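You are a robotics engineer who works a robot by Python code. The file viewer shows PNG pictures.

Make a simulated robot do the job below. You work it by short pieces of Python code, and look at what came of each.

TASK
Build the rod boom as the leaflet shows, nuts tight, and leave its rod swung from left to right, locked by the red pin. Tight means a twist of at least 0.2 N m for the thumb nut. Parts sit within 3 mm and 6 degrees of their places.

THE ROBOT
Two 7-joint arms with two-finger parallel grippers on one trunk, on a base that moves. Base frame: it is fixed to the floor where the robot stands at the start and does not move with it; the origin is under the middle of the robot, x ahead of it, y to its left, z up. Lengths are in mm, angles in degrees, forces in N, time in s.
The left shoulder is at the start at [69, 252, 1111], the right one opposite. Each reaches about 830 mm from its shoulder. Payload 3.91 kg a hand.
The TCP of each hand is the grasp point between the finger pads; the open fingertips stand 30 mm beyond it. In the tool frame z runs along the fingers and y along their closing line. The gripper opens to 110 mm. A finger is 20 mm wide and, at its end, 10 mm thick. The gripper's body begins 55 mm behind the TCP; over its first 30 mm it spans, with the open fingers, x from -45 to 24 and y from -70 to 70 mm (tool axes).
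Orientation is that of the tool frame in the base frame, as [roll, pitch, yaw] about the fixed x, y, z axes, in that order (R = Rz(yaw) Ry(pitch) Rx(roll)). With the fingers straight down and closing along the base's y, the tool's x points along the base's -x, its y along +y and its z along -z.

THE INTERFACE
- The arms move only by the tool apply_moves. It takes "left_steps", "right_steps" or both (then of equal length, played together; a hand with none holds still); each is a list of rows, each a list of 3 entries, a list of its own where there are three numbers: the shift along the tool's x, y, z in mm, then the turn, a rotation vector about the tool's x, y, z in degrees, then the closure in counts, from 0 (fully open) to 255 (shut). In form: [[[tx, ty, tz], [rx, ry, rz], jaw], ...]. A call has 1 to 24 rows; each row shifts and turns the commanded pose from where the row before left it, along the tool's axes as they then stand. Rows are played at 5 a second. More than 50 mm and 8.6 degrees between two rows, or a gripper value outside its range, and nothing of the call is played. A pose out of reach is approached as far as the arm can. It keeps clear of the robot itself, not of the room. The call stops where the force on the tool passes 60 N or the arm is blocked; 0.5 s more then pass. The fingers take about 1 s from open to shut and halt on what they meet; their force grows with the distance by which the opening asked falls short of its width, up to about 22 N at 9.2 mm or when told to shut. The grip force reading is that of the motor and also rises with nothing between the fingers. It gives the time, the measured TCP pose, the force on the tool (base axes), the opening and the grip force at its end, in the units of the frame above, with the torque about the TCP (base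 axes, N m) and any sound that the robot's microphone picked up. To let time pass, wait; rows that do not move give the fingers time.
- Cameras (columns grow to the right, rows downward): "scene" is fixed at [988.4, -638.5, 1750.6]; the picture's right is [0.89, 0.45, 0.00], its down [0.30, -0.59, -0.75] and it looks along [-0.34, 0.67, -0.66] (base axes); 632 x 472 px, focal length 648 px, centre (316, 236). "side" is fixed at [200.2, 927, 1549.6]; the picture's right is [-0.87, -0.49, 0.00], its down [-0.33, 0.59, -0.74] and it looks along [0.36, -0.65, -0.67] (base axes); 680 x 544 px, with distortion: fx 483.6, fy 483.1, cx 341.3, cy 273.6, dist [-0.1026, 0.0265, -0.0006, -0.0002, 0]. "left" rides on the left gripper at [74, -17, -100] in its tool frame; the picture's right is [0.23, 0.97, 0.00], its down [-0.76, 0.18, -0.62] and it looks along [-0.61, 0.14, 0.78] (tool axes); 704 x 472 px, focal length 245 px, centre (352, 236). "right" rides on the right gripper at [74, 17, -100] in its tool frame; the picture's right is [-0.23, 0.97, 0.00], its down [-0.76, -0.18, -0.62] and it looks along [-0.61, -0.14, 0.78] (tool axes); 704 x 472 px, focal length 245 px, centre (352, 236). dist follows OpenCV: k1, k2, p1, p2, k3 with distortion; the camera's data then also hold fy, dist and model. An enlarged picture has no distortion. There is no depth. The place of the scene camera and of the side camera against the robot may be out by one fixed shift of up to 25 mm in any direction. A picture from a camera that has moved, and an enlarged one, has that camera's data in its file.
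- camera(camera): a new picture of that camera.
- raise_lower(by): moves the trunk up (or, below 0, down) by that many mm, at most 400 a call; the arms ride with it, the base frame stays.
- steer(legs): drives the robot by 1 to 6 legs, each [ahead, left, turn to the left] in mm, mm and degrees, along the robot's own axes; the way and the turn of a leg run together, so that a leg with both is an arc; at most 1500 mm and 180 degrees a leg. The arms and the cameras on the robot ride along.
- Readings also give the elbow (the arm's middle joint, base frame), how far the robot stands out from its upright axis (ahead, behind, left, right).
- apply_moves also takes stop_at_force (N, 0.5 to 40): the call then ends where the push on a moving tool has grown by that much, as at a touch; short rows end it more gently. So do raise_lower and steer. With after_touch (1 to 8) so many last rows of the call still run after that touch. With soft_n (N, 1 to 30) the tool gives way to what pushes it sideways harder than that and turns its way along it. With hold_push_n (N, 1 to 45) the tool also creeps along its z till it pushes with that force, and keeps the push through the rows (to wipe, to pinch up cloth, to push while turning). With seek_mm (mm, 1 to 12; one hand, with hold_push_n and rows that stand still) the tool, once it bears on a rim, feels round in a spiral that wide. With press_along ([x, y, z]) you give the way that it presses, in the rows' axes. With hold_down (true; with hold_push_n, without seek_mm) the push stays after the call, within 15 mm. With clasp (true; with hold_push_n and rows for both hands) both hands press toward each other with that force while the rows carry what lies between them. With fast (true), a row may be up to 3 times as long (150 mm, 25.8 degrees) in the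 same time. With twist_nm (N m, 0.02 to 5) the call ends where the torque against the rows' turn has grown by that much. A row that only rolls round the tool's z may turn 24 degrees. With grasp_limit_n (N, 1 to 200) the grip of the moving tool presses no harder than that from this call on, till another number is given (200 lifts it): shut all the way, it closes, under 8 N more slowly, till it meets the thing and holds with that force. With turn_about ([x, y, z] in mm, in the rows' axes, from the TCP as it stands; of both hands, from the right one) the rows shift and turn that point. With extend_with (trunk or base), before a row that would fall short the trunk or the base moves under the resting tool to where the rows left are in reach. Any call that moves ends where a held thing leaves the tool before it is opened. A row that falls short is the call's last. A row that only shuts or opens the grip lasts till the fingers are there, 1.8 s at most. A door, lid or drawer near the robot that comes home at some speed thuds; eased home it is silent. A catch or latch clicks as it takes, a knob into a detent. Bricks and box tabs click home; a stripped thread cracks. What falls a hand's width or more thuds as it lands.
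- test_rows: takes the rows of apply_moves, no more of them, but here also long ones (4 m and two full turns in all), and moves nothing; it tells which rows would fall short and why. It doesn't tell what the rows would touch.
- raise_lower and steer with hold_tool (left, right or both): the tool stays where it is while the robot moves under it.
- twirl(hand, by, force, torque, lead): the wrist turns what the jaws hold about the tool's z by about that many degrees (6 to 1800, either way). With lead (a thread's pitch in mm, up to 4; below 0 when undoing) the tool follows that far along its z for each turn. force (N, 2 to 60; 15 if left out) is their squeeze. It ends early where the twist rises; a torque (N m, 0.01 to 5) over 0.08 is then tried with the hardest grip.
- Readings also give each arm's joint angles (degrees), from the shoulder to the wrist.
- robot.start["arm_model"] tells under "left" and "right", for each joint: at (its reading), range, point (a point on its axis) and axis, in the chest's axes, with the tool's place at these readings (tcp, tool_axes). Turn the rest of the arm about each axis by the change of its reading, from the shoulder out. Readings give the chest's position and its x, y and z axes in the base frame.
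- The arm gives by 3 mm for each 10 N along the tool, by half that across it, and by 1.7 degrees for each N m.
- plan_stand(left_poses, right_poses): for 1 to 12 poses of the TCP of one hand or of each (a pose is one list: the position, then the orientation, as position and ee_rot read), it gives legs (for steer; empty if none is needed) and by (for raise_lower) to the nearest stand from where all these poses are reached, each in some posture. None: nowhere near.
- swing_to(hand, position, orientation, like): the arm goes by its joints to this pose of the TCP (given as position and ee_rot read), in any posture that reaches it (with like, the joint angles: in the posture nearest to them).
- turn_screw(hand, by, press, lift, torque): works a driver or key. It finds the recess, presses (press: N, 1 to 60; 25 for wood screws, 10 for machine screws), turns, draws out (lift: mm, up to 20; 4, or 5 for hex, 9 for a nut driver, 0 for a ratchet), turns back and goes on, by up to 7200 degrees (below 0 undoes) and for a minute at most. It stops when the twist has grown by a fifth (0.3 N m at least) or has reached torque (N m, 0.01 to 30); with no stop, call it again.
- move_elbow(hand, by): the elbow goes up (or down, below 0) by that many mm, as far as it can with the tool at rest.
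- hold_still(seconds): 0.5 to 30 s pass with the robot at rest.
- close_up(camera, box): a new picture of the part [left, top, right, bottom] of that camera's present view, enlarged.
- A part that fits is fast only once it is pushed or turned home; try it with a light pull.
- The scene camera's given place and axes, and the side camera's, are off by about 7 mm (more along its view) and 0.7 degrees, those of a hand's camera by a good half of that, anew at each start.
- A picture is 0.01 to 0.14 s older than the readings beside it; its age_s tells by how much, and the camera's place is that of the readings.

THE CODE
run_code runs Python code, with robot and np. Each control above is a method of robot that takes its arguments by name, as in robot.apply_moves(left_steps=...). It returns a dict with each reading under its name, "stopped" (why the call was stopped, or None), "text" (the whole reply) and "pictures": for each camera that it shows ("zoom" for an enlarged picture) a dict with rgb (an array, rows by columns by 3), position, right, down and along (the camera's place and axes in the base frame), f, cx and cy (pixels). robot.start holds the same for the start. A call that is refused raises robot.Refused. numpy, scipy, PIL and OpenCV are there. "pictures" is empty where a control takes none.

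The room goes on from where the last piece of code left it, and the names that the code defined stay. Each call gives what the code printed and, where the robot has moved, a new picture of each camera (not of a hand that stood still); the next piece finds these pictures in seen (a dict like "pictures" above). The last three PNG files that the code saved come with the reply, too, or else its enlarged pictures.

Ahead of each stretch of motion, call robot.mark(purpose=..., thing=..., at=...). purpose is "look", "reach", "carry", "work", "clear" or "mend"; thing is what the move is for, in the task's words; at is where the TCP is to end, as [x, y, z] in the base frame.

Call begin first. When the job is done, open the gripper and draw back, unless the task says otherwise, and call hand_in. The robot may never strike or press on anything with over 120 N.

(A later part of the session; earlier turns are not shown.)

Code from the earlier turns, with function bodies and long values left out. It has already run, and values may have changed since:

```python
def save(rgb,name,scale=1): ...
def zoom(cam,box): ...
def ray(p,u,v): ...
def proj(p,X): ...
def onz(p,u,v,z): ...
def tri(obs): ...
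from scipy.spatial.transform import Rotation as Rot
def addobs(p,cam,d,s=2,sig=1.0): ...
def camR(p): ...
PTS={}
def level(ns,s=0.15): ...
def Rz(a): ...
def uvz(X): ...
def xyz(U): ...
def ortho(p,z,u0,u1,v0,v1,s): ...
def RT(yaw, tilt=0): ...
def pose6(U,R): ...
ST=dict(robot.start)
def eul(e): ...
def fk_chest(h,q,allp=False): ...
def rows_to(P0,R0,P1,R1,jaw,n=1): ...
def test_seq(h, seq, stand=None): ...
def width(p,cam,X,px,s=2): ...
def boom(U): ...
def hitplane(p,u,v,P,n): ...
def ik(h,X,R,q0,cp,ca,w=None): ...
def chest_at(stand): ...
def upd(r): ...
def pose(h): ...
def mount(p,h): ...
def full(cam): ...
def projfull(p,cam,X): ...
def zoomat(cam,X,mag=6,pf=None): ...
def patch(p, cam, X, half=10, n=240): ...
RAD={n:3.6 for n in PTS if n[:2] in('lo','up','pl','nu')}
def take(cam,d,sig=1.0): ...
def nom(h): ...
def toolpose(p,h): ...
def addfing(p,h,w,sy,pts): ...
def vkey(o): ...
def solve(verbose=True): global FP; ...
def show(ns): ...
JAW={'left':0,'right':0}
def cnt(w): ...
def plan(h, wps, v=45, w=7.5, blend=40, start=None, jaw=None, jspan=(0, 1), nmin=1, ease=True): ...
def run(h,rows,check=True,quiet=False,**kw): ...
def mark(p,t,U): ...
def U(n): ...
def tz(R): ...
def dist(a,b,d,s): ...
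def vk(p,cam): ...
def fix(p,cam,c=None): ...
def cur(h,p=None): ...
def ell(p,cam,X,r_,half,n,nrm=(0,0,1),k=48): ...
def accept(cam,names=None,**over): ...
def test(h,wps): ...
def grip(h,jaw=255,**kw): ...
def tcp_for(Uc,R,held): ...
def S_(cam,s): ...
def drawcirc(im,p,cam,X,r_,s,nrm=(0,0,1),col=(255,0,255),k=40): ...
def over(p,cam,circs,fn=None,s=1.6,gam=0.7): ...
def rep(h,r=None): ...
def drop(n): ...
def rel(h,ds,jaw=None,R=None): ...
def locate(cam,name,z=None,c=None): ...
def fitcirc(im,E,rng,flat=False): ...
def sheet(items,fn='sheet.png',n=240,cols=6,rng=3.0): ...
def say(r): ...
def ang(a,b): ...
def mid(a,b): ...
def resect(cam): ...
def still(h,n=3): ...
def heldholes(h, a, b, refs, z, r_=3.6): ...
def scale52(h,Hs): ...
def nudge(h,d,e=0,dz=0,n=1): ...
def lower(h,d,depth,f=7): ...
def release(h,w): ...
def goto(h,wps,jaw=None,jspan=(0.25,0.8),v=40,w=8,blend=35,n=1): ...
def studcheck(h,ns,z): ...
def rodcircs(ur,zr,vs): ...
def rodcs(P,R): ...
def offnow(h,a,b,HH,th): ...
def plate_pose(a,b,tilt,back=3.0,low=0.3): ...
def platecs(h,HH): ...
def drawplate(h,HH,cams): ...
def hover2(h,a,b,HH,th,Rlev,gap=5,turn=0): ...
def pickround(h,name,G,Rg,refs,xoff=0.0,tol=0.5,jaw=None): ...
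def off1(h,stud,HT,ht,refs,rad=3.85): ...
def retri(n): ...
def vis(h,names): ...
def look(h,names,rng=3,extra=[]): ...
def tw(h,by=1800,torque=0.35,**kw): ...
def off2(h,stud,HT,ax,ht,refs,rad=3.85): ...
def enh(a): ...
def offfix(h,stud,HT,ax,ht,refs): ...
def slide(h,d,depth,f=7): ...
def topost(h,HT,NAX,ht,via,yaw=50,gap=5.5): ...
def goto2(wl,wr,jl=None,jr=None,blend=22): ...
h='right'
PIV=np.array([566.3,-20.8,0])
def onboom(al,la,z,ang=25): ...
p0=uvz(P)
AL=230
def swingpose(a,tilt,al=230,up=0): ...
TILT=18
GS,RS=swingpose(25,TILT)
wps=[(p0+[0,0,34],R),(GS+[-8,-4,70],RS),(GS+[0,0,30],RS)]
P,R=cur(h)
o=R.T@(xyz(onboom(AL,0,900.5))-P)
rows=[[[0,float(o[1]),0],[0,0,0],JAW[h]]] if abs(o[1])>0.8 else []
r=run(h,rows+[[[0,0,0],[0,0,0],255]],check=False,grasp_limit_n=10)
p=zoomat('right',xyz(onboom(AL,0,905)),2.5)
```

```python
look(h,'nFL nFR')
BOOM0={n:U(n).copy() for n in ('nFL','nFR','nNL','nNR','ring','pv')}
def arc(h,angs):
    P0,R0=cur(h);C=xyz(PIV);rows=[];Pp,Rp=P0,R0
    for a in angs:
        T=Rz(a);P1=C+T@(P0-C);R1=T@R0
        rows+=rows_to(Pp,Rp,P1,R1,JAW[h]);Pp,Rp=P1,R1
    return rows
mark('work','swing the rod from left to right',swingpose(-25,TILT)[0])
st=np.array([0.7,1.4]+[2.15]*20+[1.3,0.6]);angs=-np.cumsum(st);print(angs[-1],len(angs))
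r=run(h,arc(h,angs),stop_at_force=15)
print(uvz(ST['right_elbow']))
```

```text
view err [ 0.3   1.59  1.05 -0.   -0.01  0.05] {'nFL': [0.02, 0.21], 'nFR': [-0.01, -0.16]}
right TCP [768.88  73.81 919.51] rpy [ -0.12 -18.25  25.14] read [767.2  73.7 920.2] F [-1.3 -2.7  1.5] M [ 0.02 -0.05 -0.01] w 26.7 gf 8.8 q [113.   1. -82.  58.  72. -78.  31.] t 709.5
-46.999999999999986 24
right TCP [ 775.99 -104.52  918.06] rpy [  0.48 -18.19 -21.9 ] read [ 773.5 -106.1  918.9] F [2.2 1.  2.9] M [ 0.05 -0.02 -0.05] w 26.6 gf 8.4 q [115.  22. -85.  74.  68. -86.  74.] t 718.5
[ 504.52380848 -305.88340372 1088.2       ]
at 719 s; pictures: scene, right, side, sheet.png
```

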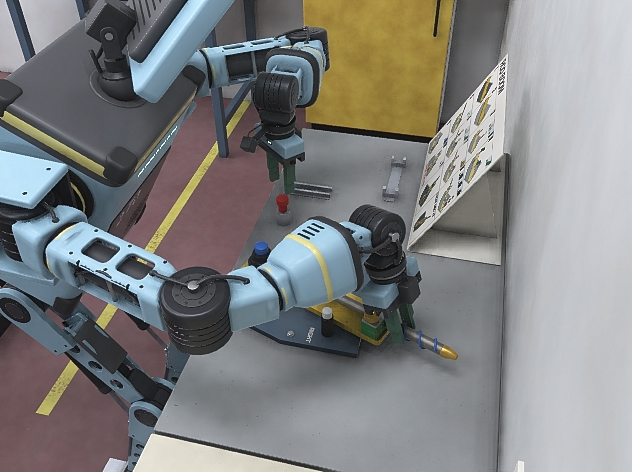

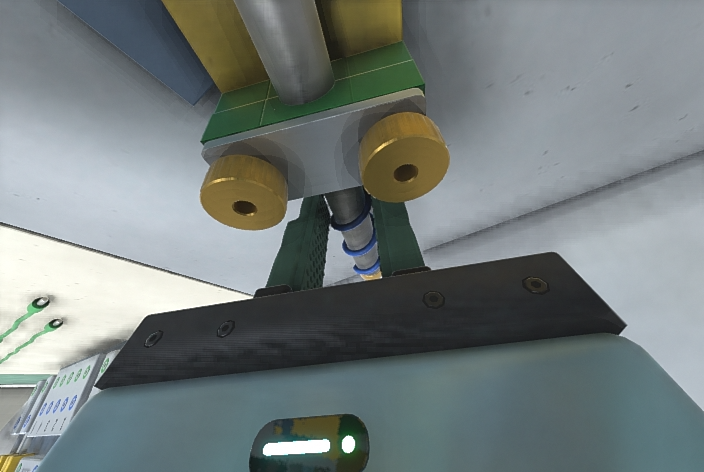

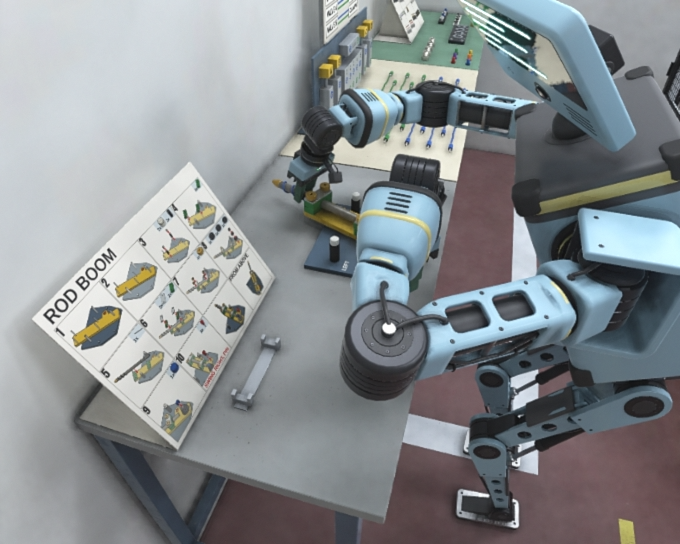

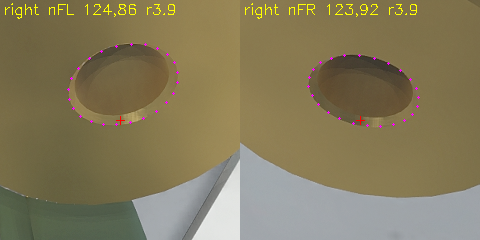

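```python
def setboom(a):
    T=Rz(a-25)
    for n,q in BOOM0.items():
        PTS[n]=xyz(PIV+T@(q-PIV))
def boomang(cam,n):
    X=uvz(locate(cam,n));a=X-PIV;b=BOOM0[n]-PIV
    return 25+np.degrees(np.arctan2(a[1],a[0])-np.arctan2(b[1],b[0])),np.hypot(*a[:2])-np.hypot(*b[:2])
BOOM0['bcap']=np.array([487.7,-57.3,937.0]);RAD['bcap']=12.9
setboom(-22)
sheet([('side','nFL'),('side','nFR'),('scene','bcap'),('scene','capR'),('side','capR'),('side','capL')],rng=4)
for cam,n in [('side','nFL'),('side','nFR'),('scene','bcap')]: print(cam,n,np.round(boomang(cam,n),2))
for cam,n in [('scene','capR'),('side','capR'),('side','capL')]: print(cam,n,(uvz(locate(cam,n))-U(n)).round(2))
p=zoomat('scene',xyz(onboom(290,0,900,-22)),8)
over(p,'scene',[(xyz(onboom(al,0,900.5,-22)),9.2 if al<310 else 4,xyz(onboom(1,0,0,-22))-xyz(PIV)) for al in (303,331)],'z_scene.png',2)
```

```text
side nFL [-21.66  -0.75]
side nFR [-21.92   0.4 ]
scene bcap [339.09  -0.43]
scene capR [-0.01 -0.15  0.  ]
side capR [-0.19 -0.66  0.  ]
side capL [-0.22 -0.29  0.  ]
at 719 s; pictures: sheet.png, z_scene.png
```

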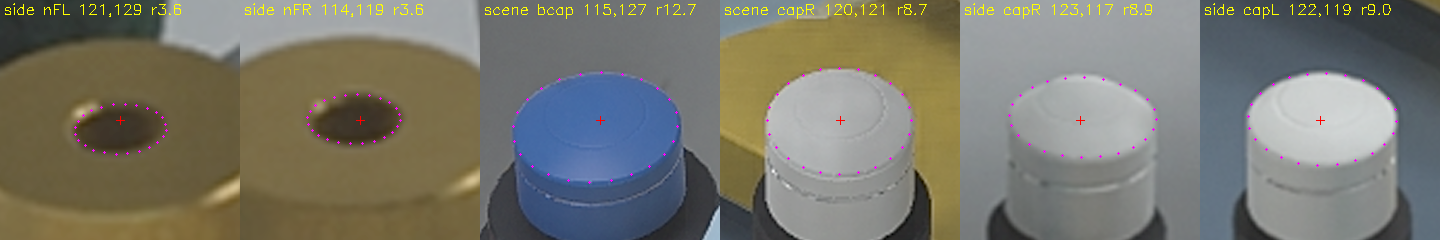

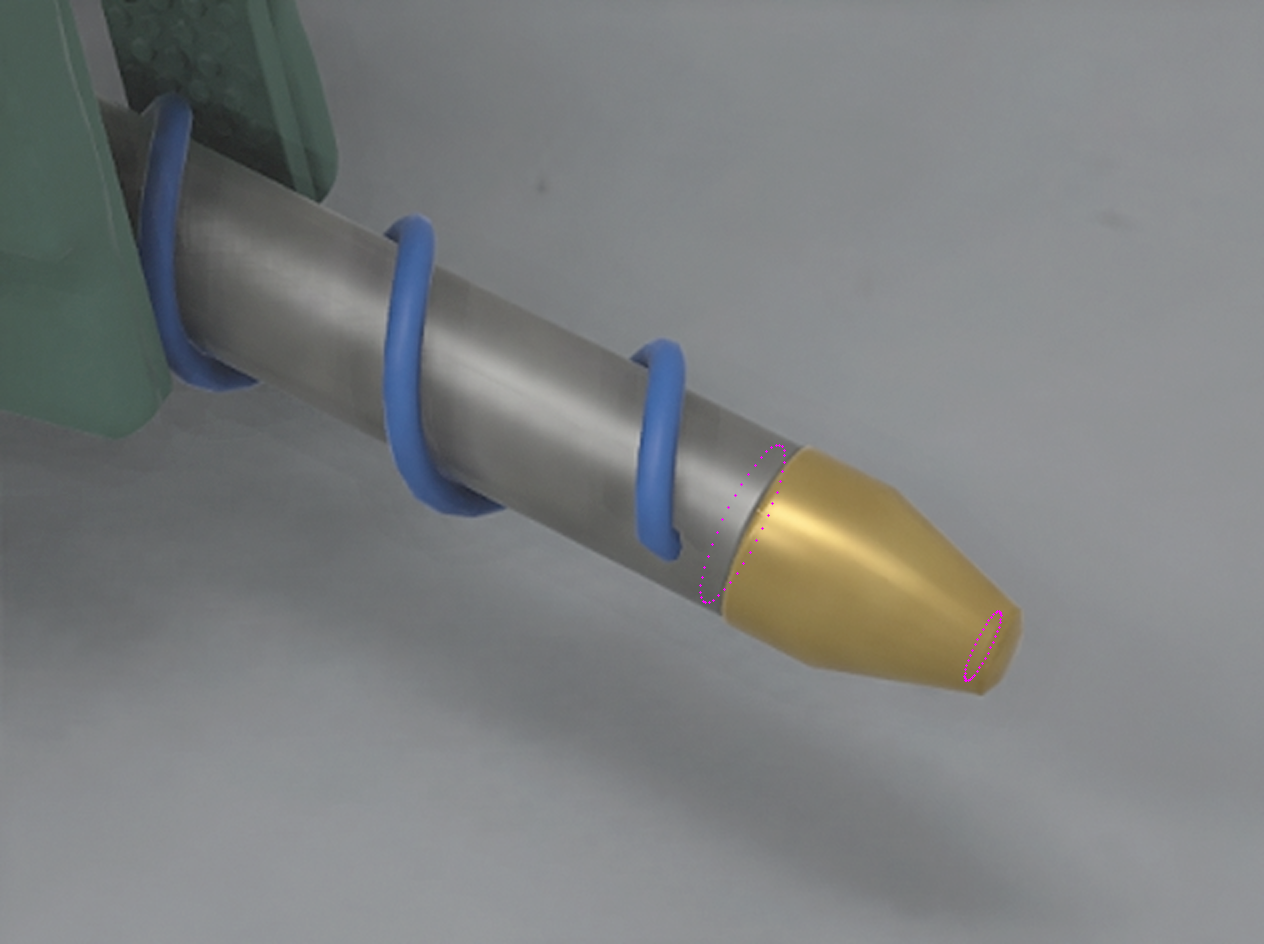

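```python
r=run(h,arc(h,[-0.7,-1.5,-2.2,-2.7,-3.05])+still(h,2),stop_at_force=7)
setboom(-25)
sheet([('side','nFL'),('side','nFR'),('scene','bcap'),('scene','capR'),('side','capR')],rng=4)
for cam,n in [('side','nFL'),('side','nFR'),('scene','bcap')]: print(cam,n,np.round(boomang(cam,n),2))
p=zoomat('scene',xyz(onboom(290,0,900,-25)),8)
over(p,'scene',[(xyz(onboom(al,0,900.5,-25)),10 if al<310 else 5,xyz(onboom(1,0,0,-25))-xyz(PIV)) for al in (305,333)],'z_scene.png',2)
p=zoomat('scene',PTS['capR']-np.array([0,0,35]),8); save(p['rgb'],'z2.png',1)
```

```text
right TCP [ 770.27 -115.3   917.8 ] rpy [  0.25 -18.07 -24.86] read [ 769.  -116.8  918.6] F [1.  0.6 3.6] M [ 0.05 -0.11 -0.04] w 26.6 gf 8.7 q [114.  23. -85.  75.  68. -88.  76.] t 720.1
  STOP None {'right_mean force': [1.23, 2.22, 2.58], 'heard': 'click'}
side nFL [-24.9   -0.66]
side nFR [-25.11   0.46]
scene bcap [335.92  -0.45]
at 720 s; pictures: scene, right, side, sheet.png, z_scene.png, z2.png
```

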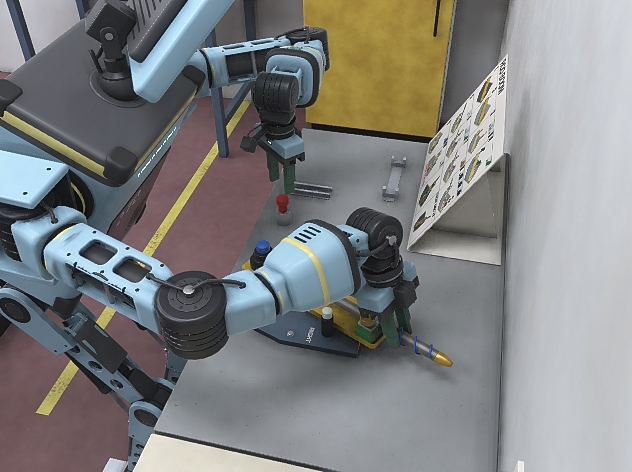

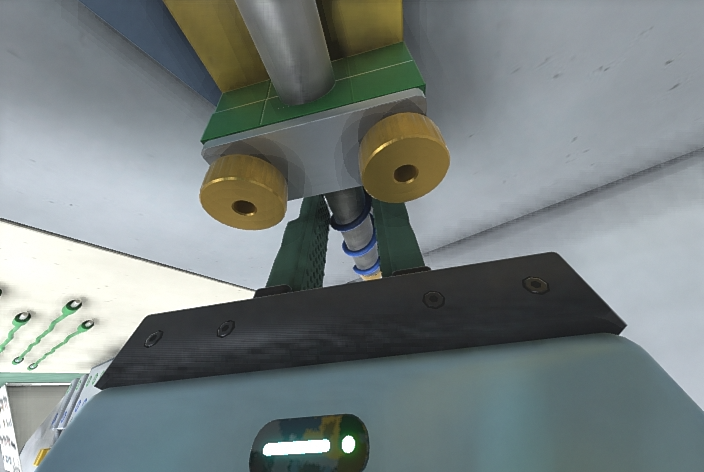

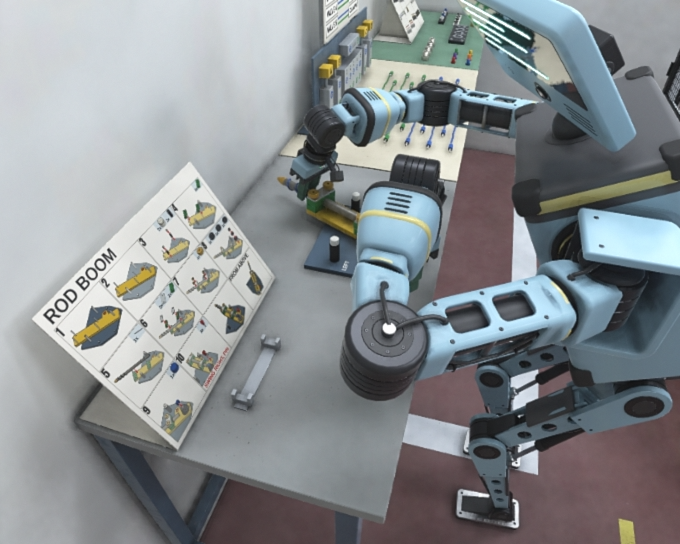

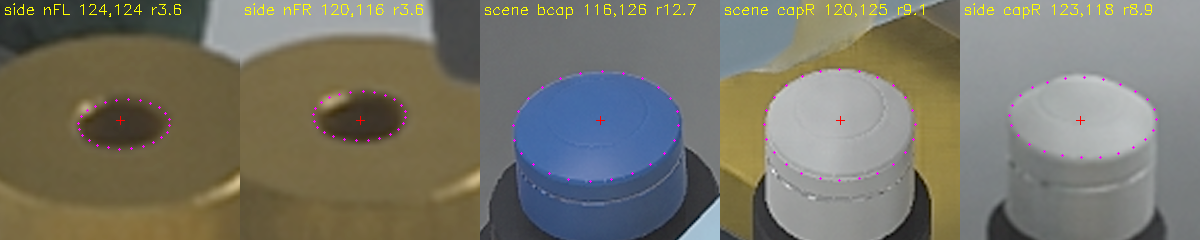

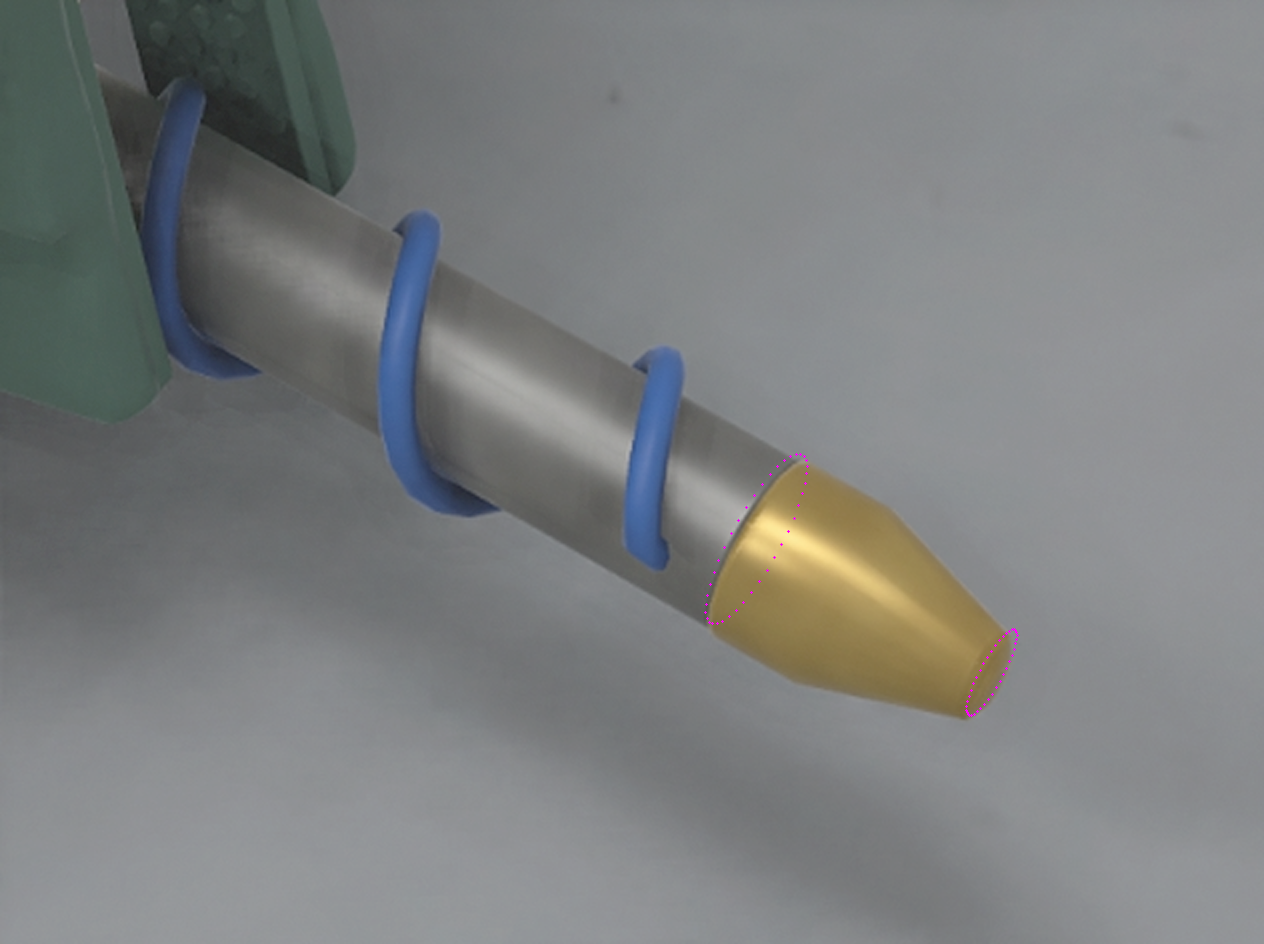

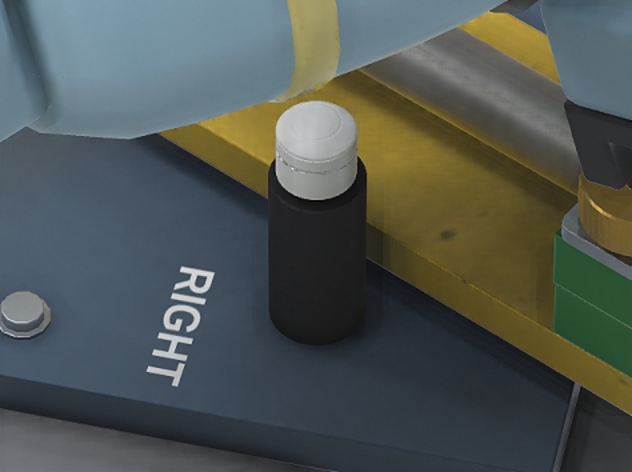

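```python
PTS['pin']=xyz([475.3,189.6,914.5]);RAD['pin']=13.8
PTS['hold']=xyz([475.3,189.6,882]);RAD['hold']=15.8
look('left','b2 capL',extra=[('left','pin'),('scene','pin'),('left','hold'),('scene','hold')])
for n,zs in (('pin',(913.5,914.5,915.5)),('hold',(881,882,883))):
    for z in zs: print(n,z,uvz(locate('left',n,z=z)).round(2),uvz(locate('scene',n,z=z)).round(2))
p=zoomat('scene',xyz([475.3,189.6,885]),8)
over(p,'scene',[(xyz([475.3,189.6,z]),rr) for z,rr in ((914.5,13.8),(902,13.8),(882,9.7),(882,16),(850,16))],'z_scene.png',2)
```

```text
view err [-0.06  0.38 -0.04  0.07  0.04 -0.1 ] {'b2': [-0.03, -0.16], 'capL': [0.03, 0.17]}
left TCP [475.86 188.21 979.51] rpy [-0.13  0.09 50.04] read [475.9 186.9 979.1] F [ 0.2 -0.7  0. ] M [ 0.01 -0.04 -0.01] w 46.4 gf 0.1 q [118.  41. -76. 132. -82. 100. -38.] t 720.1
pin 913.5 [475.49 189.83 913.5 ] [474.18 192.91 913.5 ]
pin 914.5 [475.31 189.41 914.5 ] [474.59 191.67 914.5 ]
pin 915.5 [475.14 189.   915.5 ] [475.   190.42 915.5 ]
hold 881 [475.52 190.01 881.  ] [474.36 192.55 881.  ]
hold 882 [475.38 189.66 882.  ] [474.75 191.35 882.  ]
hold 883 [475.24 189.31 883.  ] [475.14 190.15 883.  ]
at 720 s; pictures: sheet.png, z_scene.png
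```

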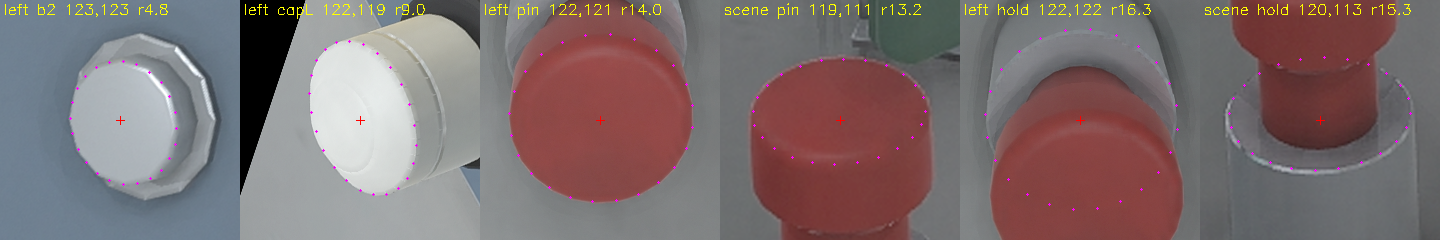

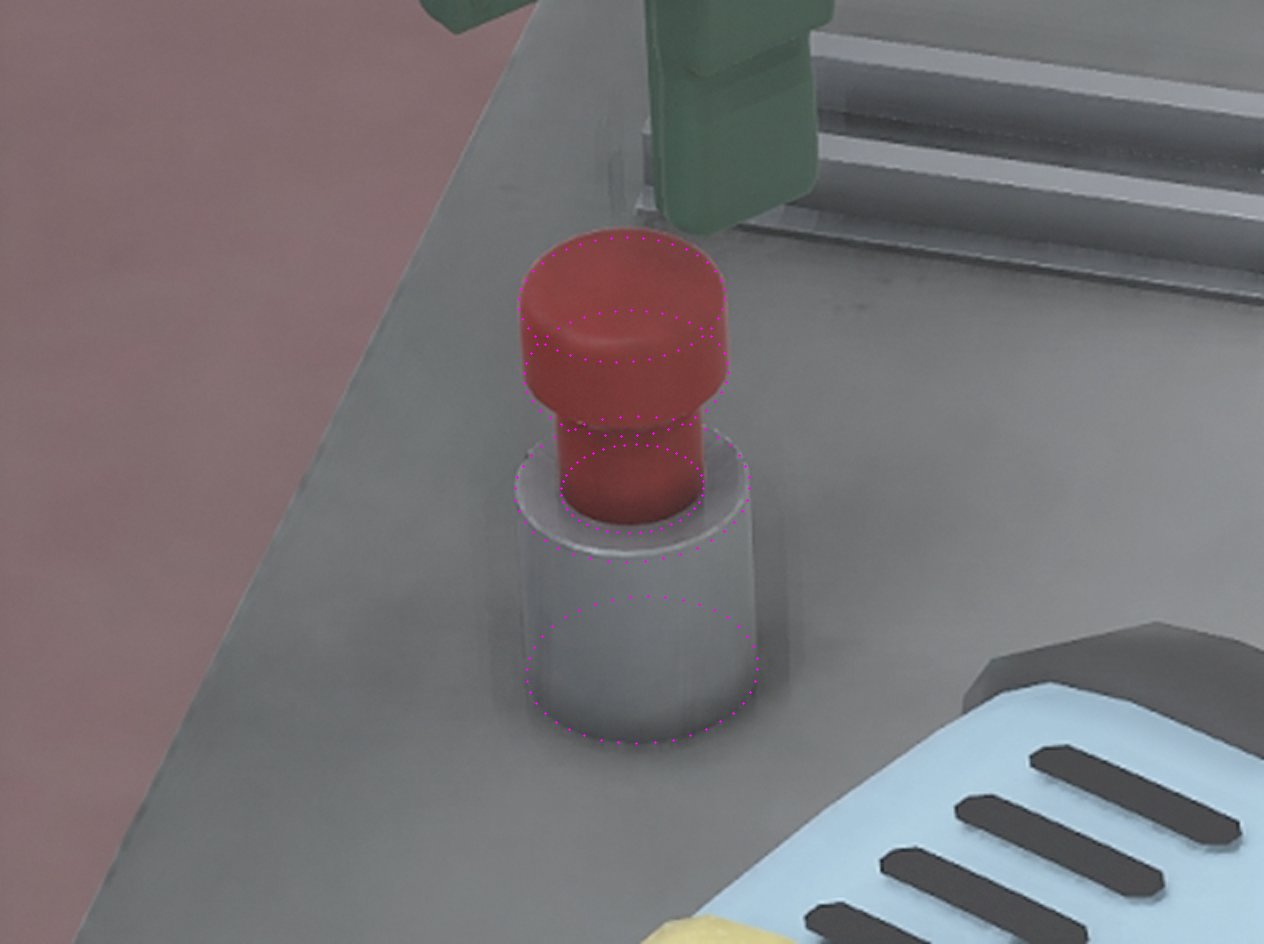

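```python
PTS['pin']=xyz([475.25,189.3,914.8]);RAD['pin']=14.0
r=run('right',[[[0,0,0],[0,0,0],cnt(46)]],check=False,quiet=True,grasp_limit_n=200)
P,R=cur('right');p0=uvz(P)
RgP=RT(50);GP=tcp_for(U('pin'),RgP,np.array([0,0,14.5]));print(GP)
mark('reach','red pin',GP)
r=goto2([(GP+[0,0,22],RgP)],[(p0+[0,0,75],R),([680,-290,1030],RT(-10,8)),([560,-420,1040],RT(0))],jl=cnt(46),jr=cnt(46),blend=30)
print(uvz(ST['right_elbow']))
look('left','pin b2 capL')
sheet([('scene','nFL'),('scene','nFR'),('scene','nNL'),('scene','nNR'),('scene','ring')],rng=3)
for n in ('nFL','nFR','nNL','nNR','ring'): print(n,np.round(boomang('scene',n),2),uvz(locate('scene',n)).round(2),U(n).round(2))
p=zoomat('scene',PTS['ring'],8); save(p['rgb'],'z_scene.png',1)
```

```text
[475.25 189.3  929.3 ]
left TCP [475.31 191.98 952.54] rpy [-0.11  0.04 49.93] read [475.5 189.6 952. ] F [0.1 0.7 0. ] M [-0.    0.03  0.01] w 46.4 gf 0.0 q [115.  42. -78. 133. -87.  98. -38.] t 723.9
right TCP [ 559.07 -416.96 1041.37] rpy [-0.02 -0.04  0.19] read [ 558.5 -418.1 1042.2] F [-0.7 -1.1 -0.3] M [-0.01 -0.02  0.01] w 46.6 gf 0.0 q [ 122.   76.  -72.  103.   95. -110.   28.] t 723.9
[ 290.52477903 -527.34506044 1125.1       ]
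view err [-0.22 -1.16 -0.92  0.01 -0.   -0.1 ] {'pin': [0.03, -0.07], 'b2': [-0.03, 0.05]}
left TCP [474.98 190.   952.22] rpy [-0.16  0.02 49.97] read [475.5 189.6 952. ] F [0.1 0.7 0. ] M [-0.    0.03  0.01] w 46.4 gf 0.0 q [115.  42. -78. 133. -87.  98. -38.] t 723.9
nFL [-25.22   0.47] [739.99 -73.81 935.9 ] [739.73 -73.02 935.9 ]
nFR [-25.03   0.32] [ 717.95 -120.47  934.9 ] [ 717.73 -120.22  934.9 ]
nNL [-26.21  -0.03] [603.91 -10.31 935.8 ] [603.7   -9.51 935.8 ]
nNR [-25.25   0.41] [581.76 -57.16 935.  ] [581.76 -56.71 935.  ]
ring [-24.68   0.32] [519.25 -61.12 884.14] [519.27 -60.65 884.14]
at 724 s; pictures: scene, right, left, side, sheet.png, z_scene.png
```

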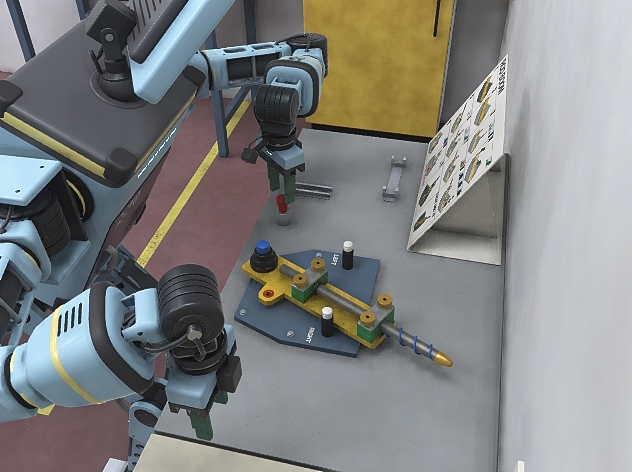

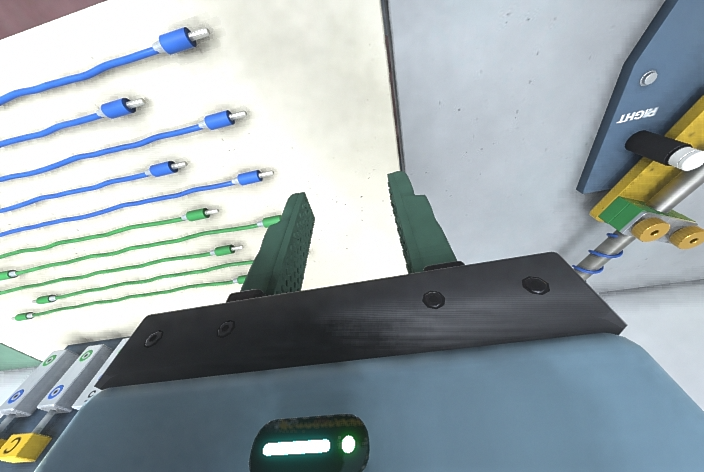

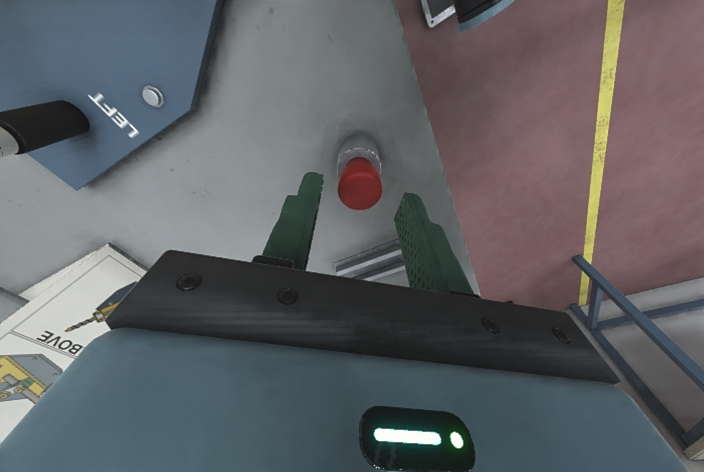

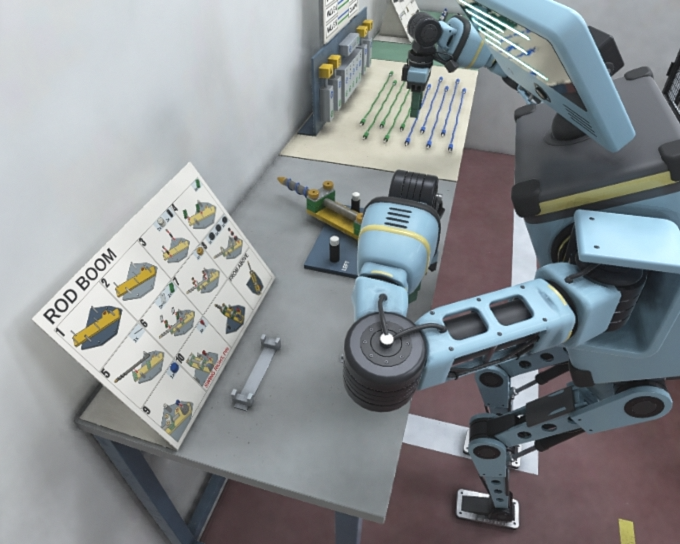

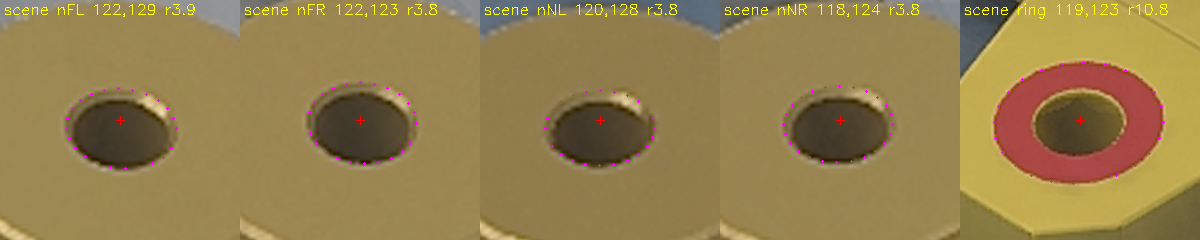

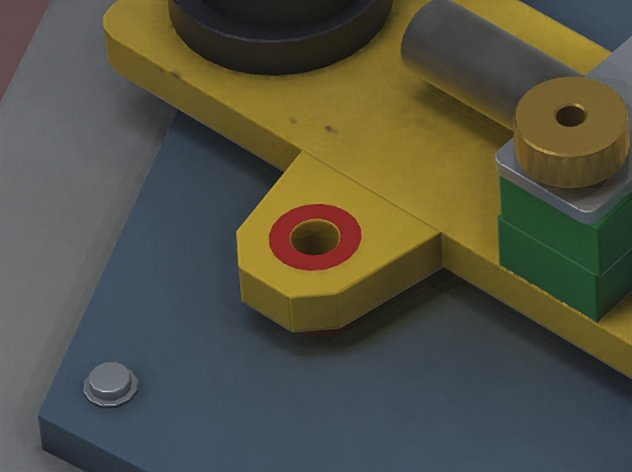

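```python
h='left'
HT=pickround(h,'pin',GP,RgP,'b2',xoff=0,tol=0.5)
P,R=cur(h);NAX=R.T@np.array([0,0,-1.]);print(NAX.round(3))
assert 24<ST['left_grip_width']<30
mark('carry','red pin into the lug',[519.3,-60.7,930])
r=run(h,rel(h,[[0,0,2],[0,0,4]]+[[0,0,5]]*8),stop_at_force=8)
look(h,'b2 capL')
P,R=cur(h)
p=zoomat('scene',P+R@HT+np.array([0,0,-45]),7)
over(p,'scene',[(P+R@HT+R@NAX*dz,rr) for dz,rr in ((0,14),(31.5,9.7),(55,5),(60,5),(65,5))],'z_scene.png',2)
p=zoomat('left',P+R@HT+np.array([0,0,-35]),3.5); save(p['rgb'],'z_h.png',1)
```

```text
left TCP [477.23 189.16 929.4 ] rpy [ 0.33 -0.16 49.88] read [476.  188.8 929.8] F [-0.1 -0.6  0.1] M [0.   0.01 0.  ] w 46.4 gf 0.1 q [112.  42. -81. 133. -91.  97. -38.] t 725.5
view err [ 0.85 -0.36 -0.19 -0.01  0.01 -0.29] {'pin': [0.04, -0.09], 'b2': [-0.03, 0.08]}
left TCP [476.43 189.   929.05] rpy [ 0.2  -0.22 50.06] read [476.  188.8 929.8] F [-0.1 -0.6  0.1] M [0.   0.01 0.  ] w 46.4 gf 0.1 q [112.  42. -81. 133. -91.  97. -38.] t 725.5
pin in tool [ 0.47  1.03 14.25]
left TCP [477.21 189.15 929.27] rpy [ 0.28 -0.14 49.94] read [476.1 188.9 929.7] F [-0.7 -0.3 -0.1] M [-0.01  0.02  0.02] w 26.3 gf 21.8 q [112.  42. -81. 133. -91.  97. -38.] t 726.0
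  STOP None {'left_mean force': [0.37, -0.38, 0.26]}
view err [ 0.34 -0.07  0.28 -0.    0.01  0.  ] {'b2': [0.0, -0.0]}
held top in tool [-0.56  0.26 14.05]
[ 0.003 -0.006  1.   ]
left TCP [475.77 189.51 974.36] rpy [ 0.24 -0.23 50.03] read [475.6 188.4 974.3] F [-0.5  0.  -1.2] M [-0.01 -0.03  0.  ] w 26.3 gf 21.8 q [117.  41. -77. 132. -83. 100. -38.] t 728.4
view err [ 0.17  0.09 -0.34  0.07  0.03 -0.08] {'b2': [-0.02, -0.15], 'capL': [0.02, 0.16]}
left TCP [475.86 189.5  974.51] rpy [ 0.25 -0.17 50.03] read [475.6 188.4 974.3] F [-0.5  0.  -1.2] M [-0.01 -0.03  0.  ] w 26.3 gf 21.8 q [117.  41. -77. 132. -83. 100. -38.] t 728.4
at 728 s; pictures: scene, left, side, sheet.png, z_scene.png, z_h.png
```

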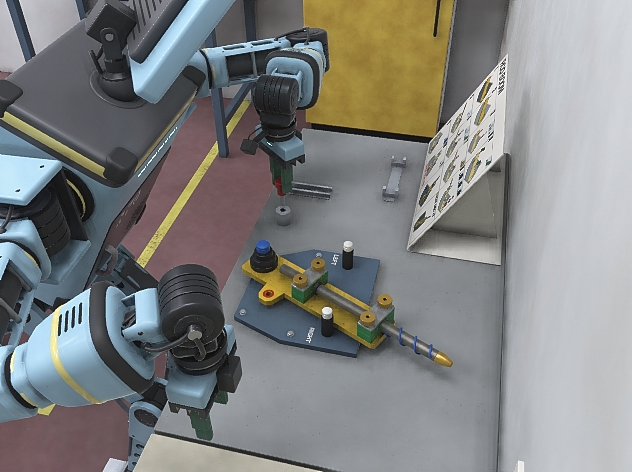

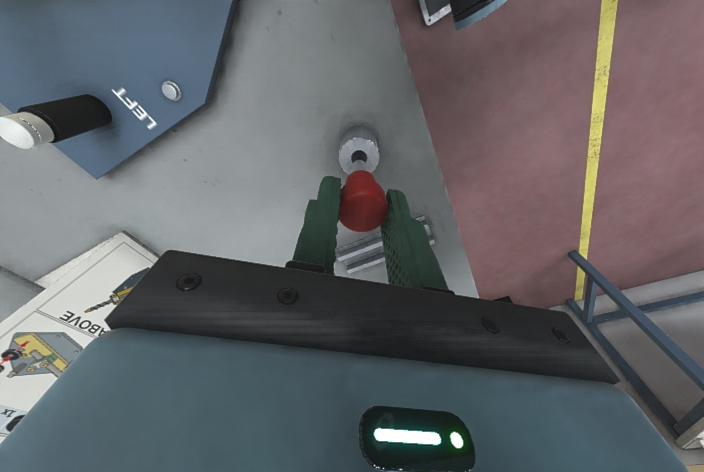

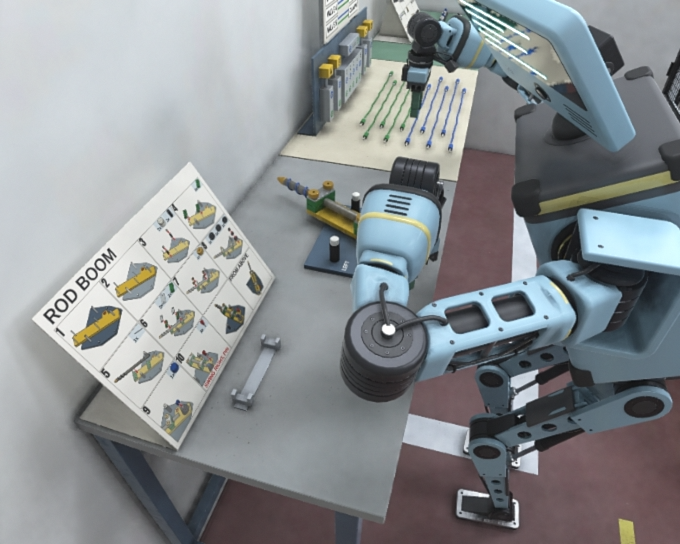

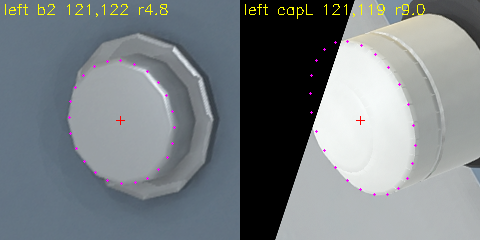

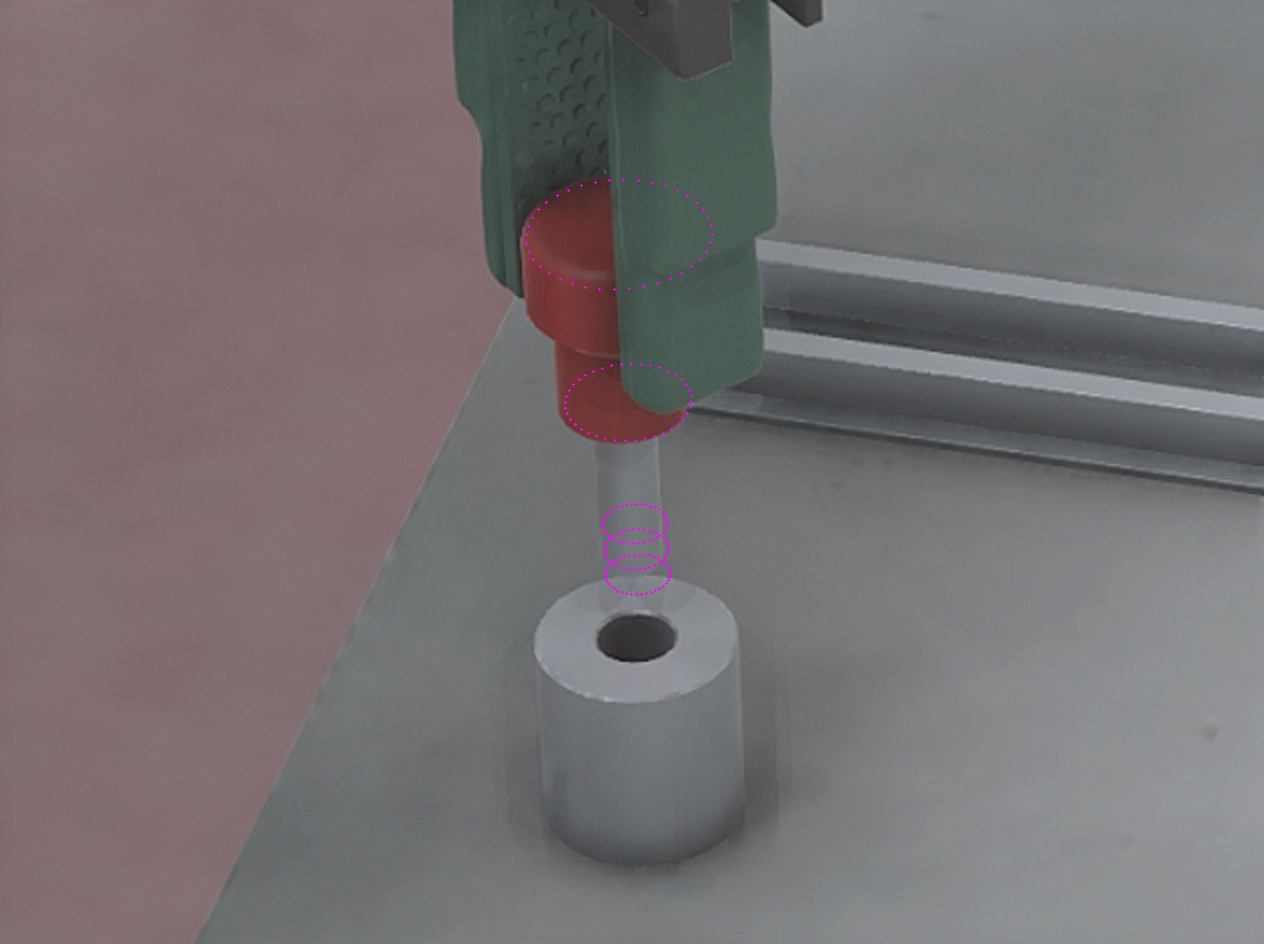

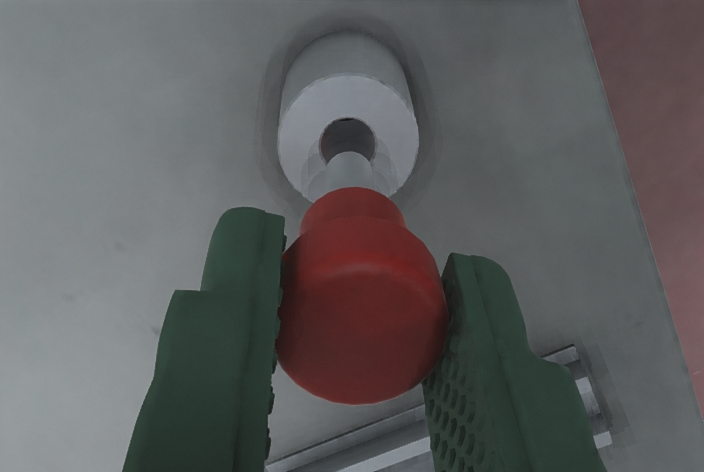

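```python
PTS['ring']=xyz([519.3,-60.8,884.1])
P,R=cur(h);p0=uvz(P)
R1=RT(50)@Rot.from_rotvec(np.cross(NAX,[0,0,1.])).as_matrix()
T=tcp_for(U('ring')+[0,0,63+6],R1,HT);print(T)
wps=[([480,150,1035],R),([519.3,-60,1040],R1),(T,R1)]
r=goto(h,wps,blend=25)
look(h,'ring capR b4 nNR nNL b1')
P,R=cur(h)
p=zoomat('scene',PTS['ring']+np.array([0,0,25]),8)
over(p,'scene',[(P+R@HT+R@NAX*dz,rr) for dz,rr in ((0,14),(31.5,9.7),(60,5))]+[(PTS['ring'],10.8)],'z_scene.png',2)
p=zoomat('left',PTS['ring']+np.array([0,0,15]),5)
over(p,'left',[(P+R@HT+R@NAX*dz,rr) for dz,rr in ((0,14),(31.5,9.7),(60,5))]+[(PTS['ring'],10.8)],'z_h.png',2)
```

```text
[519.18022411 -61.48347611 967.14312042]
left TCP [517.95 -61.   967.5 ] rpy [ 0.29 -0.13 50.08] read [519.6 -62.3 968.2] F [-0.2 -0.6 -0.5] M [-0.02  0.    0.  ] w 26.3 gf 22.2 q [123.  -3. -87.  91. -85.  93. -35.] t 731.1
view err [-1.55  1.19 -2.5  -0.05  0.11  0.06] {'ring': [-0.97, 0.07], 'capR': [0.19, 0.02], 'b4': [-0.56, -0.1], 'nNR': [0.03, -0.41], 'b1': [0.28, 1.16]}
left TCP [519.2  -61.9  970.26] rpy [ 0.47 -0.17 50.02] read [519.6 -62.3 968.2] F [-0.2 -0.6 -0.5] M [-0.02  0.    0.  ] w 26.3 gf 22.2 q [123.  -3. -87.  91. -85.  93. -35.] t 731.1
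at 731 s; pictures: scene, left, side, sheet.png, z_scene.png, z_h.png
```

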